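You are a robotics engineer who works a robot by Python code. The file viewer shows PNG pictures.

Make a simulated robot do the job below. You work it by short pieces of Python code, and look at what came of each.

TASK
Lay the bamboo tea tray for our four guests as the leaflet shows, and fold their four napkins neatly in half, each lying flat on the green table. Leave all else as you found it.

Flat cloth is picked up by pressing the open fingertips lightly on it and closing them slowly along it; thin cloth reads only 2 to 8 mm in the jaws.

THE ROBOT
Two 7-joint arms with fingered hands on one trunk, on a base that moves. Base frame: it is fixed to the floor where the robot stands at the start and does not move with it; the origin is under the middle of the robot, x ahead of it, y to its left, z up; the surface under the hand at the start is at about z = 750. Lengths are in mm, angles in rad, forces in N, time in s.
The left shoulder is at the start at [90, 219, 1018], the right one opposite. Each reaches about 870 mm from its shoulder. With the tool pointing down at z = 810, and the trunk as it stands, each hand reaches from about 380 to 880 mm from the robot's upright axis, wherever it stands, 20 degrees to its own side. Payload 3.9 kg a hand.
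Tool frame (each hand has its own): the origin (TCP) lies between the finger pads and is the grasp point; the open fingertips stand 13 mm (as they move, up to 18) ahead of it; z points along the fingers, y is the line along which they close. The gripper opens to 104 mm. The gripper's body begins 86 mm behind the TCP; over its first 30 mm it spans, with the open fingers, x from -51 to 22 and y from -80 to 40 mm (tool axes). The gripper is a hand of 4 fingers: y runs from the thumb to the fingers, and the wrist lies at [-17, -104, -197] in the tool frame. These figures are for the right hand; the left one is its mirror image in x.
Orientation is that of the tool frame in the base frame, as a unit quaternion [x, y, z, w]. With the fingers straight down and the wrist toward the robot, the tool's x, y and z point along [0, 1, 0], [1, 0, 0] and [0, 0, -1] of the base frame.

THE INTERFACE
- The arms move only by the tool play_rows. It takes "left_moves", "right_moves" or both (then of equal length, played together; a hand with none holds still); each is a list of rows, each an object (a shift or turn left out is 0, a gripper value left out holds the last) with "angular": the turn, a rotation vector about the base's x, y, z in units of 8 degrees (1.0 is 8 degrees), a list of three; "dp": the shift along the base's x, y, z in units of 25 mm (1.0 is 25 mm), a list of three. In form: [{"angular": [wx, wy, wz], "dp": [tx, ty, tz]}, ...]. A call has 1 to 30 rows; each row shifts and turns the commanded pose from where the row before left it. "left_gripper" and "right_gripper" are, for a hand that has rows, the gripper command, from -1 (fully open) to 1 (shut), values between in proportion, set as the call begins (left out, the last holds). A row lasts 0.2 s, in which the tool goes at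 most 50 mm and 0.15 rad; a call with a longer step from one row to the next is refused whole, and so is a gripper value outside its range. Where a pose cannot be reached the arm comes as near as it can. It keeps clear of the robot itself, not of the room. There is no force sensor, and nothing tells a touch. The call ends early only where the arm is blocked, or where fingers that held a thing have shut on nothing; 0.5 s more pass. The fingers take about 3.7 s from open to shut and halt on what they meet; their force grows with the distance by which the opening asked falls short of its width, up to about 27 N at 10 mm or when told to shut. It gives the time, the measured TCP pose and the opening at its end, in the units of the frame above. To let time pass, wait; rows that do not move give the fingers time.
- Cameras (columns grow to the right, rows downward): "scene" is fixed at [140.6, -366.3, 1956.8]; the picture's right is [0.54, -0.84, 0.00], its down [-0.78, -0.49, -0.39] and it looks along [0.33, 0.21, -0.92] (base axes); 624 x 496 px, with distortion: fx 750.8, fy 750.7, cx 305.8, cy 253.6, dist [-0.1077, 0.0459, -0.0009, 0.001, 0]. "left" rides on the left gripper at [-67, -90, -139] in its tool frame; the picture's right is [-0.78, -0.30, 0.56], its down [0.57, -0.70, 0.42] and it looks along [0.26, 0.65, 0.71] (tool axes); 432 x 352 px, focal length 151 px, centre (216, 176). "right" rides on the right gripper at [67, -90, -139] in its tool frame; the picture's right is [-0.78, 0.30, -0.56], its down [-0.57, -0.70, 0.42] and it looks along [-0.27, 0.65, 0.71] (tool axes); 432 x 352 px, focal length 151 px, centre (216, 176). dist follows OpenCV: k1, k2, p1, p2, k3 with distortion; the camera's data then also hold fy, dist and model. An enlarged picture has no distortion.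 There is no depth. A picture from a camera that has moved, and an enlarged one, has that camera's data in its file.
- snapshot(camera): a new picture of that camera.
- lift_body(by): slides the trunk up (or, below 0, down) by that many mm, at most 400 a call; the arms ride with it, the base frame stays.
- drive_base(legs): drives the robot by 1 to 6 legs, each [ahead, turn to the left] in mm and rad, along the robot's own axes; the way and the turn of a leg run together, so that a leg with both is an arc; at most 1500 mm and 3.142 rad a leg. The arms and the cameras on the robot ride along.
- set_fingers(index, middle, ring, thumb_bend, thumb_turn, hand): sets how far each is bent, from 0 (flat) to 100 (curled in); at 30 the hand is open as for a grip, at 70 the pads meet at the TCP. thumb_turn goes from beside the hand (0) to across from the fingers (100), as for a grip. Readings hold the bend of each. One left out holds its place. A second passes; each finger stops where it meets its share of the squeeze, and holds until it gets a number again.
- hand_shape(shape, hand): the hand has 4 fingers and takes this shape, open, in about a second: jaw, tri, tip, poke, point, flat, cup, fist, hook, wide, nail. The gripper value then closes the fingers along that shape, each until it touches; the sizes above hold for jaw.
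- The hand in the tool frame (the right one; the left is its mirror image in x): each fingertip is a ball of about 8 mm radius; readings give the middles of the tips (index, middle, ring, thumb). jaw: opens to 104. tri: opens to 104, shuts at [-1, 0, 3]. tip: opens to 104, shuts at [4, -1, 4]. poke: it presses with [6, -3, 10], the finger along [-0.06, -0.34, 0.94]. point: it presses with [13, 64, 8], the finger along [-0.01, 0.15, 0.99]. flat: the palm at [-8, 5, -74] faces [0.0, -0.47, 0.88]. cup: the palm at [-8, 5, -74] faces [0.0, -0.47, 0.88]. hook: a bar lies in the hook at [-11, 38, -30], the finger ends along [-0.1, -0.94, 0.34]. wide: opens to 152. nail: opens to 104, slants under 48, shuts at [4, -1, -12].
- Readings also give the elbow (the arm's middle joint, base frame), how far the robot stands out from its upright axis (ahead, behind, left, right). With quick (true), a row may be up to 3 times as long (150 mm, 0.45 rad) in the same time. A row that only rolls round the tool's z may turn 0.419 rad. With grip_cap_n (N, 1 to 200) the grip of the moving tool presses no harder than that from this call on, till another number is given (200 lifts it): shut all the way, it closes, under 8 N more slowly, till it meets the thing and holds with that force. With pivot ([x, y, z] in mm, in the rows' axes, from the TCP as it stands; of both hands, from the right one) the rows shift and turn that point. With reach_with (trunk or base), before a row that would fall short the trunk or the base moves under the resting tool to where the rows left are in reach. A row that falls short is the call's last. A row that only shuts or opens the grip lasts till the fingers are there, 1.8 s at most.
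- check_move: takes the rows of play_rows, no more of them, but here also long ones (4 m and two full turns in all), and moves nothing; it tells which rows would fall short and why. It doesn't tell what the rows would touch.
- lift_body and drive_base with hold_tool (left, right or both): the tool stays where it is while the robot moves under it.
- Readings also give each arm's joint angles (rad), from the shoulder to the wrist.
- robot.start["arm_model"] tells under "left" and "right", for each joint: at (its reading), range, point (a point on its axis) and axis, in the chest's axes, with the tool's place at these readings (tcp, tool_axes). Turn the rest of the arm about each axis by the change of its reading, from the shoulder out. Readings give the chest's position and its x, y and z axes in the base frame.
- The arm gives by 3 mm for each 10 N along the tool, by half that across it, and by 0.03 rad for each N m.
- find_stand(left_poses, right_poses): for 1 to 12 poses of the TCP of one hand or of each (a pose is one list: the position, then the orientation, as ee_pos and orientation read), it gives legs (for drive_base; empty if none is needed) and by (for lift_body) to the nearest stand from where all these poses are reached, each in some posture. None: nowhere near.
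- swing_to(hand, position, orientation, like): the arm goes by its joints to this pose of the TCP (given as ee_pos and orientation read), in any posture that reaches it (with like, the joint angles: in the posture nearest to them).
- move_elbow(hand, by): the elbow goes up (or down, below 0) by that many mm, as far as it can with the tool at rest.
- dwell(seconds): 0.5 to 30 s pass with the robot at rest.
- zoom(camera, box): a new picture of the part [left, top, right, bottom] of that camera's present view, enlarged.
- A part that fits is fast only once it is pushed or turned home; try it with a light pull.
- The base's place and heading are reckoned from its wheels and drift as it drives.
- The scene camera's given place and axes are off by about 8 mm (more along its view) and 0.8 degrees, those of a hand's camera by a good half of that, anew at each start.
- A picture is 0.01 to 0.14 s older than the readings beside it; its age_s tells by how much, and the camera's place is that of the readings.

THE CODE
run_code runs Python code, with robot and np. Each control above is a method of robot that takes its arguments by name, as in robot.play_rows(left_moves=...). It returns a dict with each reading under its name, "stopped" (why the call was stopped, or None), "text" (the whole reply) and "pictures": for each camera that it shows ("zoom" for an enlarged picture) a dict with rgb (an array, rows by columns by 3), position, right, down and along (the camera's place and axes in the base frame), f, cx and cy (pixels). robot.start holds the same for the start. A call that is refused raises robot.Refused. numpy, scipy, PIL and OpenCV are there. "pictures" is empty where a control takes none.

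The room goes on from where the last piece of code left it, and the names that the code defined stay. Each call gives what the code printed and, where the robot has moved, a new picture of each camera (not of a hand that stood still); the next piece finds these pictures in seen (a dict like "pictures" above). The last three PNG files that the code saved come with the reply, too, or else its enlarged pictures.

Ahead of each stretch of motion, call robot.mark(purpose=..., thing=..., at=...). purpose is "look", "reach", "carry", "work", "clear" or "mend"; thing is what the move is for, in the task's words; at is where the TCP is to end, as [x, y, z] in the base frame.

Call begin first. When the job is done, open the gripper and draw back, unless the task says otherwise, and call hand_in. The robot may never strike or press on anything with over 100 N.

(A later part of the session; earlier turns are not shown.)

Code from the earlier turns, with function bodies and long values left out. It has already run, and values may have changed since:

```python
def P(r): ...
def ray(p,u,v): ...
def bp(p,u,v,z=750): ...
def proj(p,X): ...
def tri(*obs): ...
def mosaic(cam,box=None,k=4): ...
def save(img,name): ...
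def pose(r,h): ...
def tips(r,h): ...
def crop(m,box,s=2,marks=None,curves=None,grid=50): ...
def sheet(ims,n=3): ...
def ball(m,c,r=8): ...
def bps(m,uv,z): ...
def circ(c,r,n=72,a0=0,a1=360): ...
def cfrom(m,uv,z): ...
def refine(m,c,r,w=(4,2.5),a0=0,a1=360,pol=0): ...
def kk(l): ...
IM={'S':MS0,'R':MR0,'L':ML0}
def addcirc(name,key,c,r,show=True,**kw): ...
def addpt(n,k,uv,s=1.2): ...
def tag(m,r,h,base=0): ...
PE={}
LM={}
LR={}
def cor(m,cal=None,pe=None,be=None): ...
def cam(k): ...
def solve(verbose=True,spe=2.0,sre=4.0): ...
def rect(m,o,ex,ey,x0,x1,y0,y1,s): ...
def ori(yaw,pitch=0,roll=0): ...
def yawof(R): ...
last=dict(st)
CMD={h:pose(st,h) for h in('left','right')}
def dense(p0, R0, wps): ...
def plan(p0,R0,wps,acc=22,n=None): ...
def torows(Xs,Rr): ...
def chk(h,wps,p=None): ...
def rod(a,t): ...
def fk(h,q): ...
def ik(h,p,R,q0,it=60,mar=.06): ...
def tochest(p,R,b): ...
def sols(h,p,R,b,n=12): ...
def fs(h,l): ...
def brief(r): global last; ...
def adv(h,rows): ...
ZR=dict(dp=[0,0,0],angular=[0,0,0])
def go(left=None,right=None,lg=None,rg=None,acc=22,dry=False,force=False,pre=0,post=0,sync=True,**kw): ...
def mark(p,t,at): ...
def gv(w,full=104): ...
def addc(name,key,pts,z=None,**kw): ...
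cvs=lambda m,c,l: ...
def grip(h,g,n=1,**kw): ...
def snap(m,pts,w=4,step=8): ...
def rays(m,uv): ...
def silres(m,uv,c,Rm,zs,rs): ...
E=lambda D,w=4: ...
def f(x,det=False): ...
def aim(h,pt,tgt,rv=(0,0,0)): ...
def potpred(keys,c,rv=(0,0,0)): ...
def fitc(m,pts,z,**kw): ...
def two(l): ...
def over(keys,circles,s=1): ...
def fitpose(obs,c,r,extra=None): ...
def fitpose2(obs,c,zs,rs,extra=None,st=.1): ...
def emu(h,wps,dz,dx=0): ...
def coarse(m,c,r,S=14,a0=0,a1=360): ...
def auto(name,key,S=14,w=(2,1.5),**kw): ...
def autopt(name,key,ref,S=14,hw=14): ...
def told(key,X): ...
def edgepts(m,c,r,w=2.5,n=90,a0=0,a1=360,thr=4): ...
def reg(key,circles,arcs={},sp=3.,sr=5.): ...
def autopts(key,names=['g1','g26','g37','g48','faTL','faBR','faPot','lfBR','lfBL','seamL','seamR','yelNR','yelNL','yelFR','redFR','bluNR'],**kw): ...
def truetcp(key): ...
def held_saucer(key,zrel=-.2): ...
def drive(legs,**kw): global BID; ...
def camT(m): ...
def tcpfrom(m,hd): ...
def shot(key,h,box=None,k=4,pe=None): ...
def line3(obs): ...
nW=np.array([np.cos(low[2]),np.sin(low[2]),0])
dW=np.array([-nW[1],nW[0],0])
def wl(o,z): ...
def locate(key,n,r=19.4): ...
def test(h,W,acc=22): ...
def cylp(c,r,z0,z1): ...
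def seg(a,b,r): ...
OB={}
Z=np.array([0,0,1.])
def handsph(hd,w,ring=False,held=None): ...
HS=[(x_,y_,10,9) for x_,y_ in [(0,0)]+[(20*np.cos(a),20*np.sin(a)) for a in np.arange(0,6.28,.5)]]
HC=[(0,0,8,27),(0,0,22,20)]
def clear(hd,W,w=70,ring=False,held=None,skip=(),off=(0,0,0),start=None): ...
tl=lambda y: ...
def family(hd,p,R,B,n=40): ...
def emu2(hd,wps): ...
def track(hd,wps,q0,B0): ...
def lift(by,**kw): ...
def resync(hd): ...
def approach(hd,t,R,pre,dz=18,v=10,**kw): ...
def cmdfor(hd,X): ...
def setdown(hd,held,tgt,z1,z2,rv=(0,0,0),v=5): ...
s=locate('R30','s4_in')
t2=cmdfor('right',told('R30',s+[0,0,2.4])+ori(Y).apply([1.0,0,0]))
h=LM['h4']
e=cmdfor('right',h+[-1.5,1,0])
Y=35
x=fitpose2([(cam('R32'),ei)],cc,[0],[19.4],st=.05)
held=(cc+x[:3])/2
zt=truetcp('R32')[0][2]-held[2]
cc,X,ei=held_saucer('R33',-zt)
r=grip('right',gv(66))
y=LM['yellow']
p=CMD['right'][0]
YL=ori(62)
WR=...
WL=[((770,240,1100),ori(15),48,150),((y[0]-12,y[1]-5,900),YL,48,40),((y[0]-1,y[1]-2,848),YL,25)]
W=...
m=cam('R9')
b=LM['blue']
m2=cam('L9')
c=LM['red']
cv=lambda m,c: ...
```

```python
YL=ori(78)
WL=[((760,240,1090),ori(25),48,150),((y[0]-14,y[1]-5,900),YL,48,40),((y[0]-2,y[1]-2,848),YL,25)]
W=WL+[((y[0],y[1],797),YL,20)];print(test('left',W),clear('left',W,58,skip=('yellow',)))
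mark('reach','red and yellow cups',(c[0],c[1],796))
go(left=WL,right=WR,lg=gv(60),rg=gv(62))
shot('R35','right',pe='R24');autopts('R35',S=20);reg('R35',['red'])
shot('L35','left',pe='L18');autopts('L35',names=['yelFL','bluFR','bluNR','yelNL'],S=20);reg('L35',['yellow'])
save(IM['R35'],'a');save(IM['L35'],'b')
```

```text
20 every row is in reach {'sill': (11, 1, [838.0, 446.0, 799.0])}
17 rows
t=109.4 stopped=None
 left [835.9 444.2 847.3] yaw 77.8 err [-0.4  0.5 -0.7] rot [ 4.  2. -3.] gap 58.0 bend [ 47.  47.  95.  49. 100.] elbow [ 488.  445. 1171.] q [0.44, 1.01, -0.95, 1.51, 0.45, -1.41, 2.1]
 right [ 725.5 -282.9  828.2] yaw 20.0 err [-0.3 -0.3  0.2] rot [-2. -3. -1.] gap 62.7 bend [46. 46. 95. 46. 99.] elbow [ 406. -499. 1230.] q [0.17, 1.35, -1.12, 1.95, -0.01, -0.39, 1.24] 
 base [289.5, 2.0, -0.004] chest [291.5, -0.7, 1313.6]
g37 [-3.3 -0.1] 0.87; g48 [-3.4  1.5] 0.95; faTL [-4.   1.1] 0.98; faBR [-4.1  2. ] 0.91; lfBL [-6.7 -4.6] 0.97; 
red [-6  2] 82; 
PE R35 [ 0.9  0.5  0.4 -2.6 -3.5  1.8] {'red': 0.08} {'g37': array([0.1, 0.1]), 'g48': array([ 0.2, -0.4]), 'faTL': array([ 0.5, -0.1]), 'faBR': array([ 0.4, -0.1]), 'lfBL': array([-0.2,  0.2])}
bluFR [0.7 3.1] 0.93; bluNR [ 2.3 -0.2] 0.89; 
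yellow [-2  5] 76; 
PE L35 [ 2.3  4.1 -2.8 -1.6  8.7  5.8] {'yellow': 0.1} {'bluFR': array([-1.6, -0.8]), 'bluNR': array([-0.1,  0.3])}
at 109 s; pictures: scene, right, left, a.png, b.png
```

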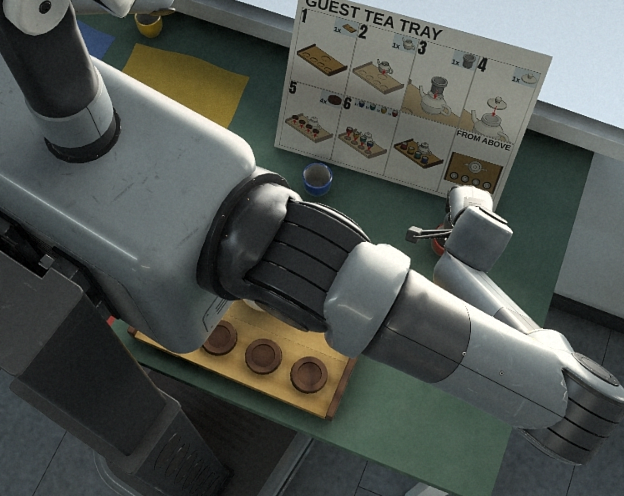

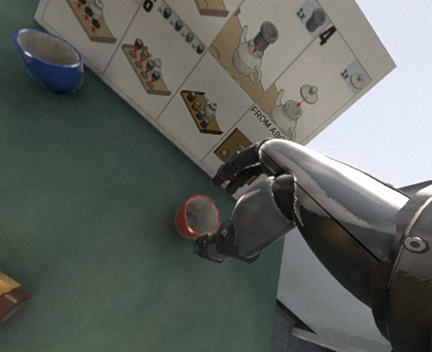

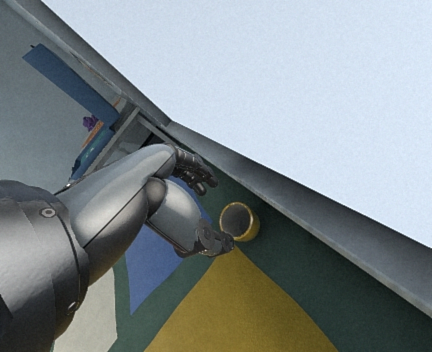

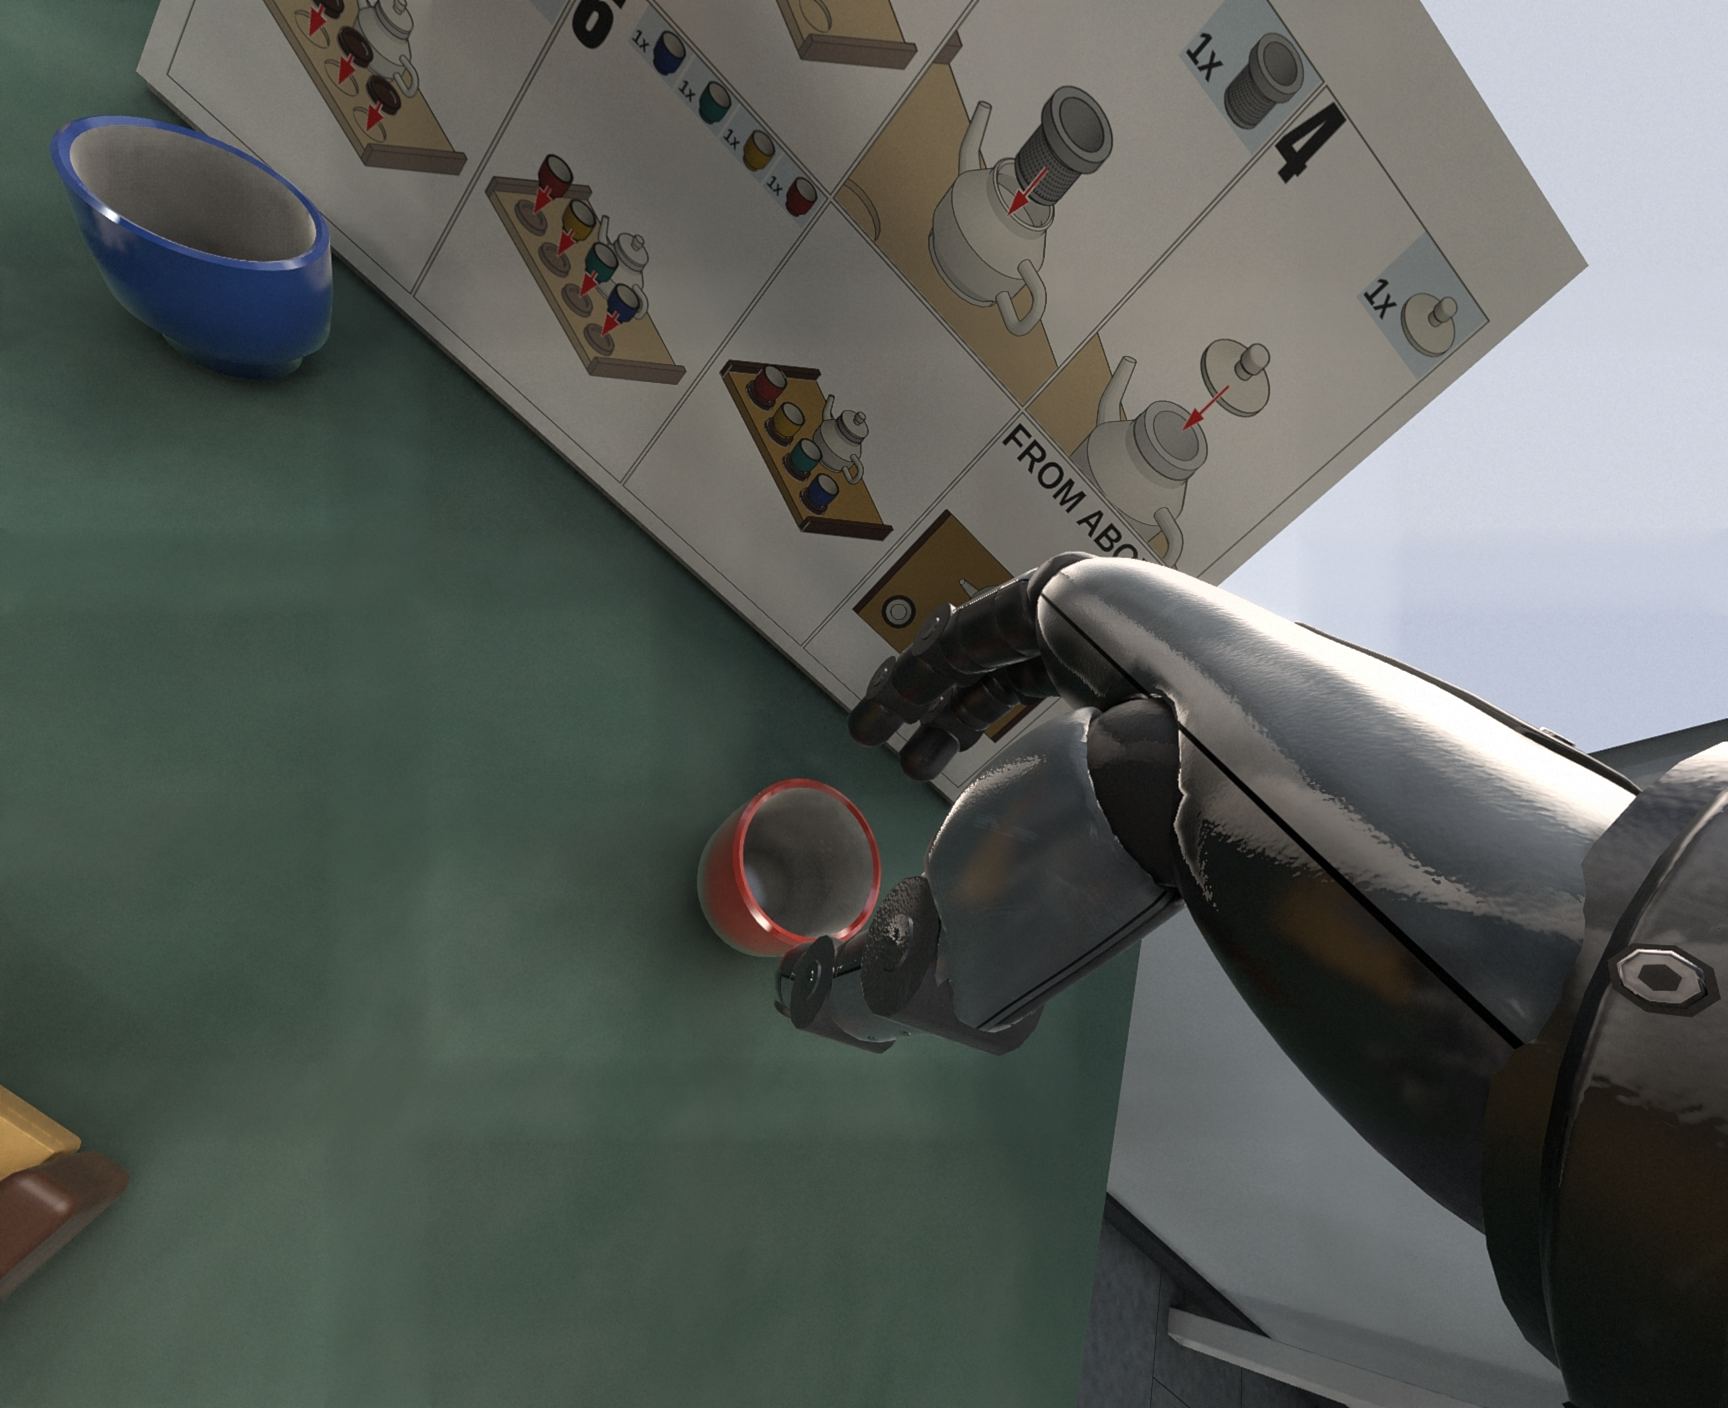

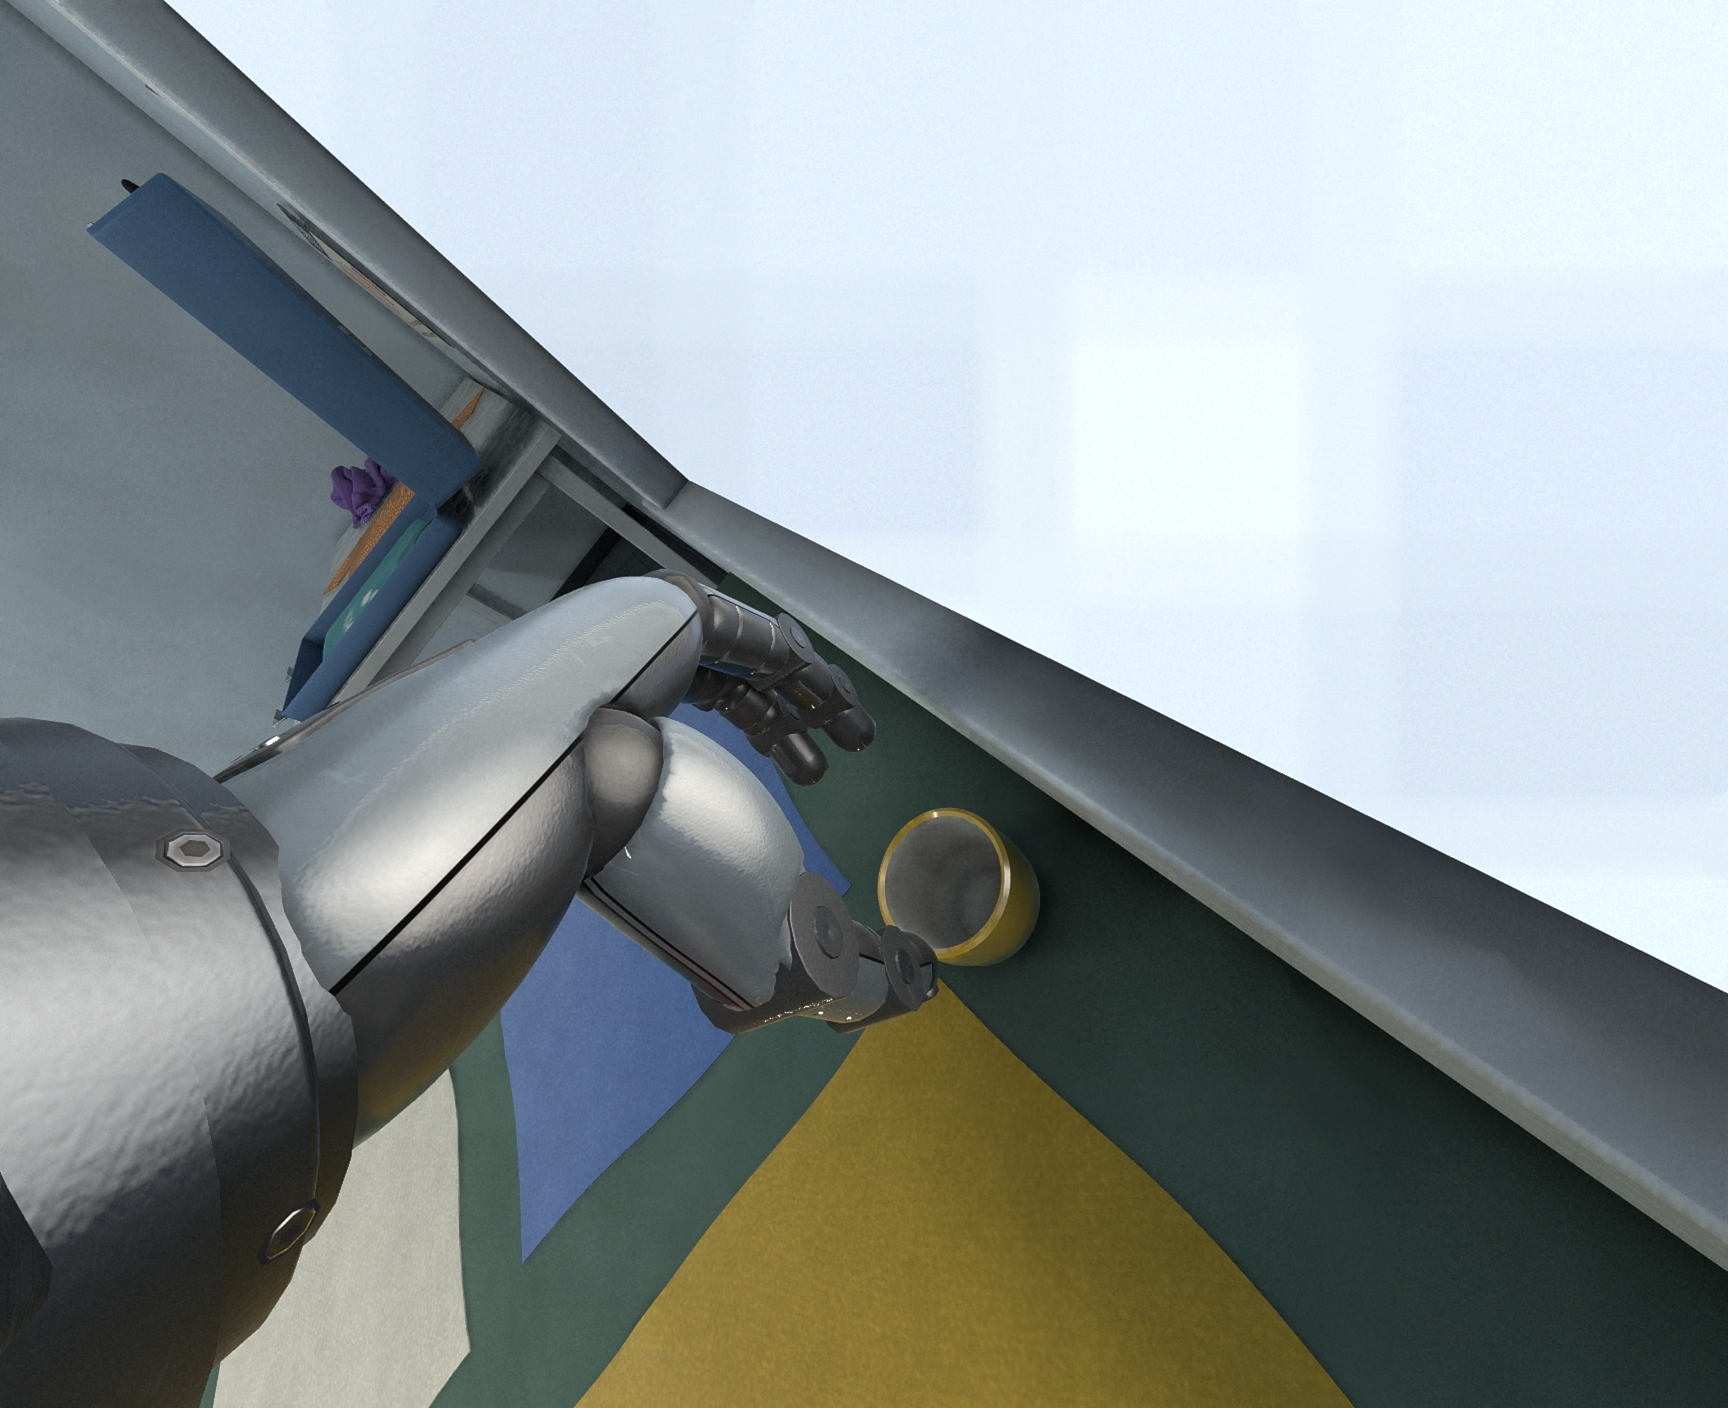

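```python
c=locate('R35','red',26);y=locate('L35','yellow',25.85)
m=cam('L35');cv=[proj(m,nW*o+Z*z+np.linspace(250,800,150)[:,None]*dW) for o,z in((948.5,777),(948.5,825),(981,827))]+[proj(m,circ(y,25.85,50)),proj(m,circ(y-[0,0,22],25.7,50))]
save(crop(m,[650,450,1400,1100],2,curves=cv),'a')
tr=told('R35',c+[0,0,-4.5])+ori(20).apply([1.0,0,0]);tl_=told('L35',y+[0,0,-4])+YL.apply([-.6,.5,0]);print(tr,tl_)
```

```text
red [ 725.8 -281.6  800.3] 26.04 0.05
yellow [838.2 445.7 800.2] 25.35 0.09
[ 724.6 -281.2  795.4] [836.6 442.  799. ]
at 109 s; pictures: a.png
```

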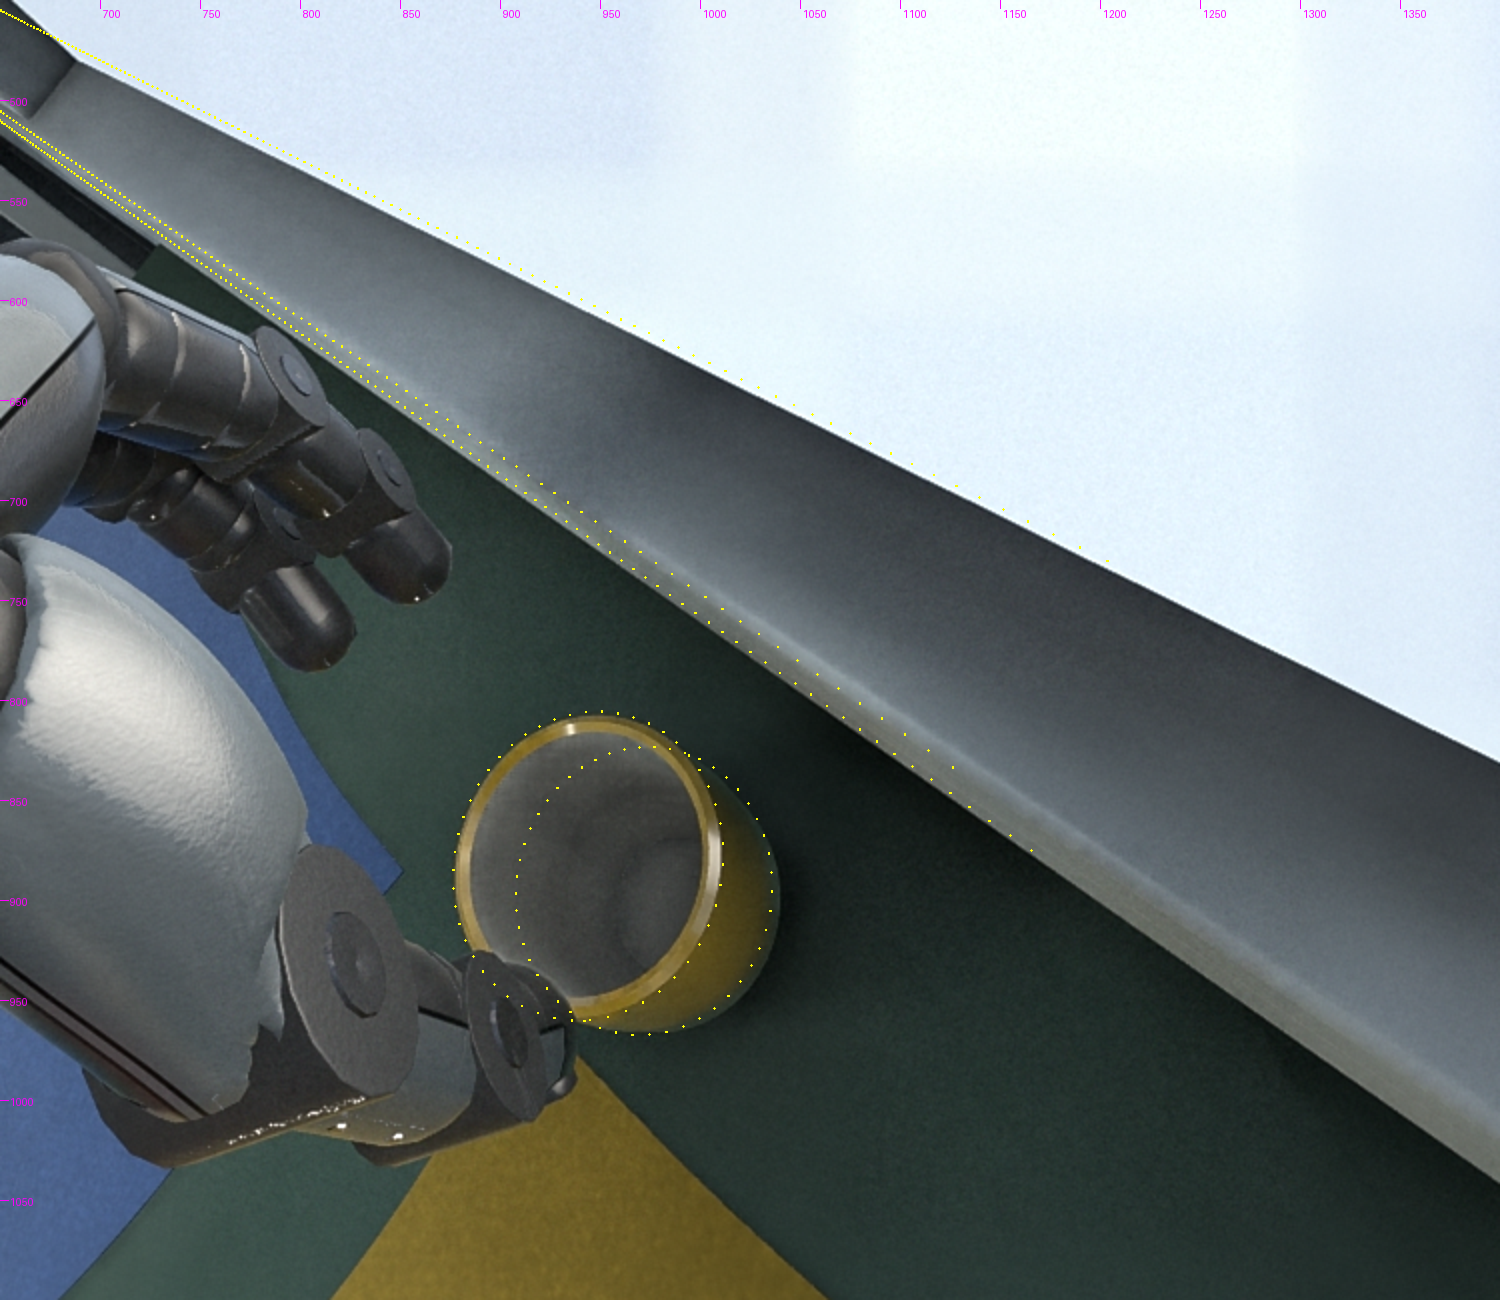

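```python
def cupin(key,c0,r=23.2,S=10):
    m=cam(key);uv,sh=coarse(m,c0,r,S);cc,rr=cfrom(m,uv,c0[2]);cc,rr,e=refine(m,cc,rr,w=(2,1.5));return cc,rr,e
a=fitc(cam('R35'),[(742,860),(760,806),(800,787),(850,807),(875,865),(862,915),(820,937),(770,912)],800.3,w=(2,1.5));print(a)
for k,n in(('R9','red'),('R5','teal'),('L9','teal'),('L9','blue'),('S','teal'),('S','yellow')): print(k,n,cupin(k,LM[n],a[1],3))
b=fitc(cam('L35'),[(885,885),(900,838),(945,815),(985,833),(1002,880),(985,928),(945,949)],800.2,w=(2,1.5));print(b)
m=cam('L35');RIN=a[1];y2=m['position']+(b[0]-m['position'])*RIN/b[1];print(y2,told('L35',y2))
```

```text
(array([ 725.8, -281.6,  800.3]), np.float64(22.903501549563842))
R9 red (array([ 726.1, -281.6,  800.3]), np.float64(22.847143285610358), 0.08899085164663312)
R5 teal (array([612.7, -22.6, 800.1]), np.float64(22.9271777417211), 0.04300522917356098)
L9 teal (array([612.7, -22.6, 800.1]), np.float64(22.963554882473925), 0.07208681874541512)
L9 blue (array([708.3, -31.2, 800.1]), np.float64(22.919197554981217), 0.08201893474299915)
S teal (array([612.7, -22.4, 800.1]), np.float64(22.900436791231048), 0.07232561228368084)
S yellow (array([838.2, 445.7, 800.2]), np.float64(22.920904245367435), 0.08636350012972116)
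(array([838.2, 445.8, 800.2]), np.float64(22.303044602031655))
[836.8 448.4 795.2] [834.5 444.3 798. ]
at 109 s; pictures: none, as the robot has not moved
```

```python
PE['L35'][:3]+=y-y2;RIN=22.92
tl_=told('L35',y+[0,0,-4])+YL.apply([-.6,.5,0]);print(tl_)
a_,b_=cmdfor('left',tl_),cmdfor('right',tr)
go(left=[(a_+[0,0,25],YL,14,8),(a_,YL,12)],right=[(b_+[0,0,20],ori(20),12,5),(b_,ori(20),12)])
r=robot.play_rows(left_moves=[ZR],right_moves=[ZR],left_gripper=gv(32),right_gripper=gv(32),grip_cap_n=10);brief(r);print(r['left_fingertips'],r['right_fingertips'])
shot('R36','right',[150,150,280,270],pe='R35');shot('L36','left',[152,150,282,270],pe='L35')
def held_cup(key,zrel=4.3):
    m=cam(key);p,R=truetcp(key);cc,rr,e=cupin(key,p+[0,0,zrel],RIN,12);X=m['position']+(cc-m['position'])*RIN/rr
    ei=edgepts(m,cc,rr,1.5);x=fitpose2([(m,ei)],X,[0],[RIN],st=.05)
    print(key,'cup',cc,round(rr,2),round(e,2),'by radius',X,'tool',R.inv().apply(X-p));return cc,X,x
held_cup('R36');held_cup('L36')
save(sheet([over(['R36'],[(c,RIN),(c-[0,0,22],25.7)],1.6),over(['L36'],[(y,RIN),(y-[0,0,22],25.7)],1.6)]),'a')
```

```text
[835.2 444.7 794. ]
5 rows
t=110.7 stopped=None
 left [835.5 444.6 794.6] yaw 77.8 err [-0.1  0.4 -0.1] rot [ 6.  1. -3.] gap 58.0 bend [ 47.  47.  95.  49. 100.] elbow [ 494.  424. 1147.] q [0.44, 0.9, -1.0, 1.33, 0.39, -1.31, 2.12]
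 right [ 724.  -281.5  794.8] yaw 20.0 err [-0.9 -0.6 -0.4] rot [-2. -3. -1.] gap 62.7 bend [46. 46. 95. 46. 99.] elbow [ 405. -490. 1203.] q [0.15, 1.26, -1.13, 1.84, -0.08, -0.36, 1.26] 
 base [289.5, 2.0, -0.004] chest [291.5, -0.9, 1313.4]
t=112.0 stopped=None
 left [835.5 444.7 794.5] yaw 77.8 err [-0.1  0.5 -0.2] rot [ 6.  1. -3.] gap 44.5 bend [ 52.  53. 100.  53. 100.] elbow [ 494.  424. 1147.] q [0.44, 0.9, -1.0, 1.33, 0.39, -1.31, 2.12]
 right [ 724.1 -281.3  794.9] yaw 20.0 err [-0.8 -0.4 -0.3] rot [-2. -3. -1.] gap 43.9 bend [ 53.  54.  99.  52. 100.] elbow [ 405. -490. 1203.] q [0.15, 1.26, -1.13, 1.84, -0.08, -0.36, 1.26] 
 base [289.5, 2.0, -0.004] chest [291.5, -0.7, 1313.3]
[[-10.8, 30.6, 3.5], [10.9, 29.5, 2.5], [29.2, -6.5, -60.5], [0.1, -29.8, 2.8]] [[8.6, 29.9, 3.7], [-10.1, 29.3, 4.0], [-30.1, -7.5, -60.4], [-0.3, -30.3, 3.7]]
pose [ 727.3 -281.8  799.7] [ 1.  -0.2] res 0.06520766864245792
R36 cup [ 727.5 -281.9  799.5] 23.01 0.09 by radius [ 727.1 -281.8  800. ] tool [-1.5  1.8 -4.8]
pose [840.5 449.2 803.5] [-0.3  0.1] res 0.11877786326202312
L36 cup [839.7 451.  801.1] 23.26 0.14 by radius [840.4 449.5 803.1] tool [-1.2  2.8 -6.3]
at 112 s; pictures: scene, right, left, a.png
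```

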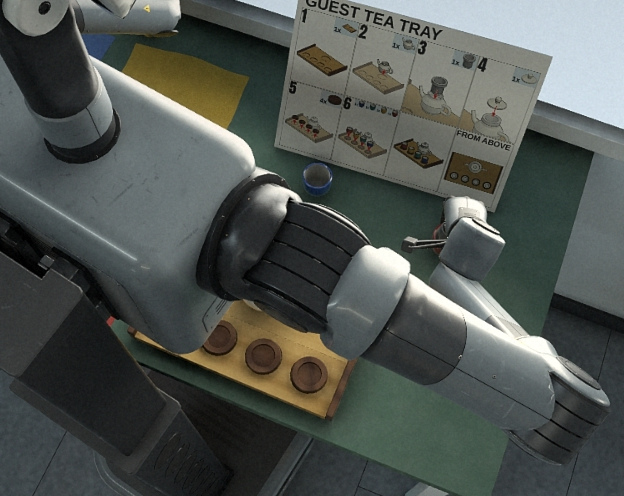

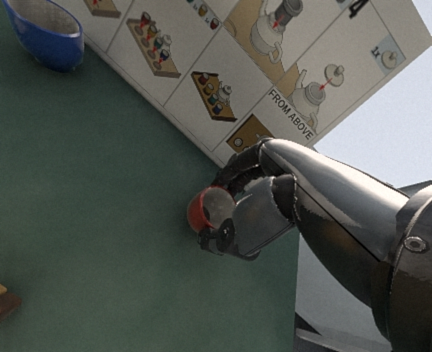

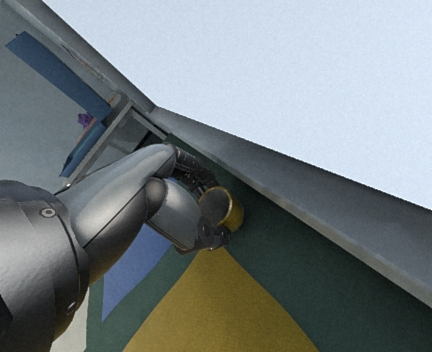

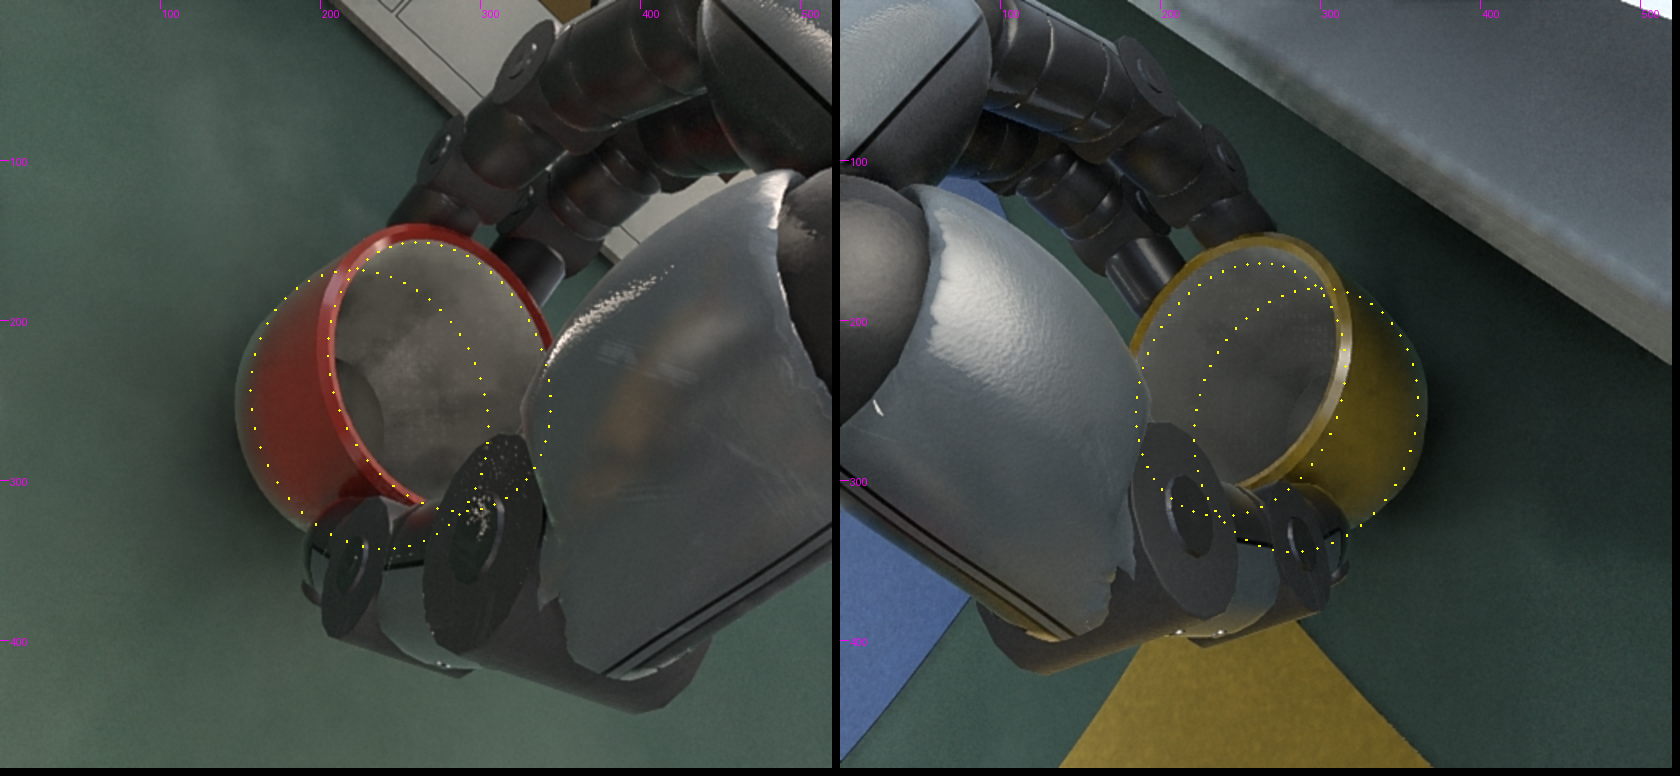

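```python
del OB['red'],OB['yellow']
pl,pr=CMD['left'][0],CMD['right'][0]
WL=[(pl+[-6,-1,30],YL,16,20),((800,400,870),ori(45),40,40),((740,330,880),ori(5),40)]
WR=[(pr+[0,0,40],ori(20),16,20),((715,-285,860),ori(22),25)]
print(test('left',WL),clear('left',WL,45,held=HC),test('right',WR),clear('right',WR,45,held=HC))
mark('carry','red and yellow cups',(364,31,818))
go(left=WL,right=WR,sync=False)
drive([[-230,0]])
print(last['left_fingertips'],last['right_fingertips'])
resync('left');resync('right')
h=LM['sa1'];Y=30
W=[((400,-205,860),ori(25),42,60),((362,-60,856),ori(Y),42,40),((h[0]-1,h[1],850),ori(Y),35,14),((h[0]-1,h[1],832),ori(Y),12)]
print(test('right',W),clear('right',W,45,held=HC))
```

```text
14 every row is in reach {'sill': (15, 2, [836.0, 444.0, 795.0])} 5 every row is in reach {}
14 rows
t=115.2 stopped=None
 left [739.6 330.1 880.5] yaw 4.9 err [-0.4  0.1  0.5] rot [ 4.  2. -1.] gap 44.4 bend [ 53.  53. 100.  52. 100.] elbow [ 403.  508. 1273.] q [0.18, 1.51, -1.07, 2.1, 0.05, -0.67, 1.61]
 right [ 714.3 -285.3  859.6] yaw 22.0 err [-0.7 -0.3 -0.4] rot [-5. -4.  0.] gap 43.9 bend [ 53.  54. 100.  52. 100.] elbow [ 401. -508. 1263.] q [0.18, 1.48, -1.12, 2.06, 0.01, -0.38, 1.25] 
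 base [289.5, 2.0, -0.004] chest [291.6, -0.7, 1312.6]
t=117.5 stopped=None
 left [517.2 328.7 879.6] yaw 4.8 err [-1.2  3.3 -0.4] rot [ 0. -3. -5.] gap 43.5 bend [ 53.  53. 100.  54. 100.] elbow [ 180.  507. 1273.] q [0.17, 1.51, -1.06, 2.1, 0.04, -0.66, 1.62]
 right [ 490.  -286.6  859.1] yaw 21.8 err [-4.   3.1 -0.9] rot [-3.  2. -5.] gap 43.9 bend [ 53.  54. 100.  52. 100.] elbow [ 176. -508. 1264.] q [0.19, 1.48, -1.13, 2.07, 0.02, -0.38, 1.24] 
 base [68.2, -3.1, -0.003] chest [68.3, -0.7, 1312.6]
[[-9.6, 28.7, 3.4], [10.9, 29.5, 2.5], [29.8, -4.1, -64.1], [0.4, -32.1, 2.8]] [[8.6, 29.9, 3.7], [-10.1, 29.3, 4.0], [-30.1, -5.2, -64.0], [-0.3, -30.3, 3.7]]
12 every row is in reach {'sa1': (11, 22, [362.0, 31.0, 834.0])}
at 118 s; pictures: scene, right, left
```

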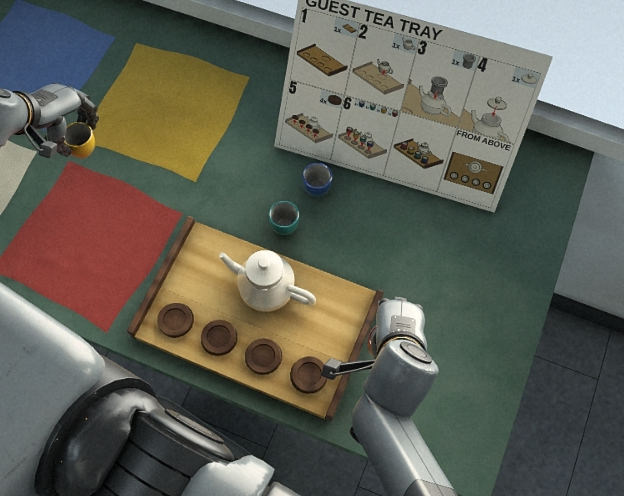

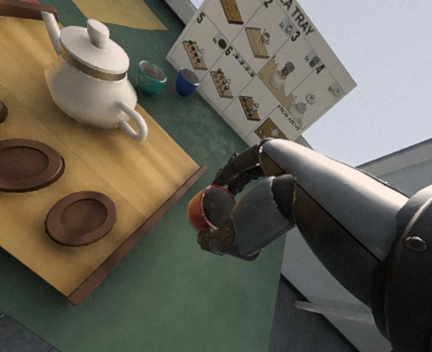

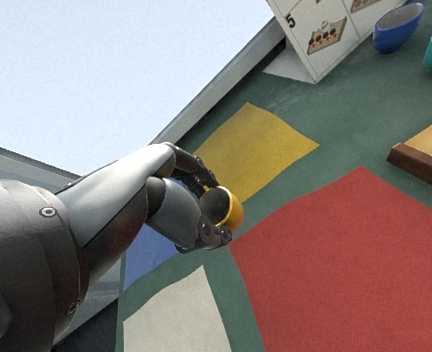

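```python
shot('S37','scene',[130,280,350,420])
for i in(1,2,3): LM['sa%d'%i]=locate('S37','sa%d'%i)
shot('L37','left',pe='L18');save(IM['L37'],'c')
h=LM['sa1'];W[-1]=((h[0]-1,h[1],829),ori(Y),12)
mark('carry','red cup',(h[0],h[1],817))
go(right=W);print(last['right_fingertips'])
shot('R38','right',pe='R26');autopts('R38',S=20);reg('R38',['sa2','sa3']);cc,X,x=held_cup('R38',4.8)
save(IM['R38'],'a')
```

```text
sa1 [362.9  31.1 780.4] 19.38 0.09
sa2 [377.6 -47.1 780.4] 19.36 0.09
sa3 [ 389.7 -126.3  780.4] 19.38 0.09
12 rows
t=120.3 stopped=None
 left [516.8 328.9 879.7] yaw 4.8 err [-0.6 -0.2 -0.1] rot [ 0. -1. -1.] gap 42.8 bend [ 52.  53. 100.  54. 100.] elbow [ 180.  507. 1273.] q [0.17, 1.51, -1.06, 2.1, 0.04, -0.66, 1.62]
 right [361.4  31.5 829.7] yaw 30.2 err [-0.5  0.4  0.7] rot [3. 1. 3.] gap 43.9 bend [ 53.  54. 100.  52. 100.] elbow [ 188. -367. 1064.] q [0.16, 0.62, -1.44, 2.05, -0.34, -1.1, 1.12] 
 base [68.3, -3.1, -0.003] chest [67.5, -0.4, 1312.2]
[[8.6, 29.9, 3.7], [-10.1, 29.3, 4.0], [-30.1, -5.2, -64.0], [-0.3, -30.3, 3.7]]
g1 [3. 4.] 0.97; g26 [2.5 3.1] 0.91; lfBR [ 6.1 14. ] 0.78; seamR [0.3 2.5] 0.94; yelNR [4.1 2.2] 0.93; yelFR [3.2 2.4] 0.9; redFR [3.5 1.8] 0.88; 
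sa2 [4 3] 63; sa3 [3 2] 73; 
PE R38 [-0.5  1.3  1.6 -2.2 -2.8  5.6] {'sa2': 0.08, 'sa3': 0.09} {'g1': array([0.5, 0.1]), 'g26': array([0.1, 0.2]), 'lfBR': array([ -5. , -10.8]), 'seamR': array([0.7, 0.5]), 'yelNR': array([-0.8,  0. ]), 'yelFR': array([-0.5, -0.2]), 'redFR': array([0.1, 0.5])}
pose [362.3  33.1 836.2] [-0.5 -0.5] res 0.11945864374805512
R38 cup [362.4  33.  836.1] 23.05 0.12 by radius [361.8  33.1 836.8] tool [-0.5  1.1 -5.5]
at 120 s; pictures: scene, right, c.png, a.png
```

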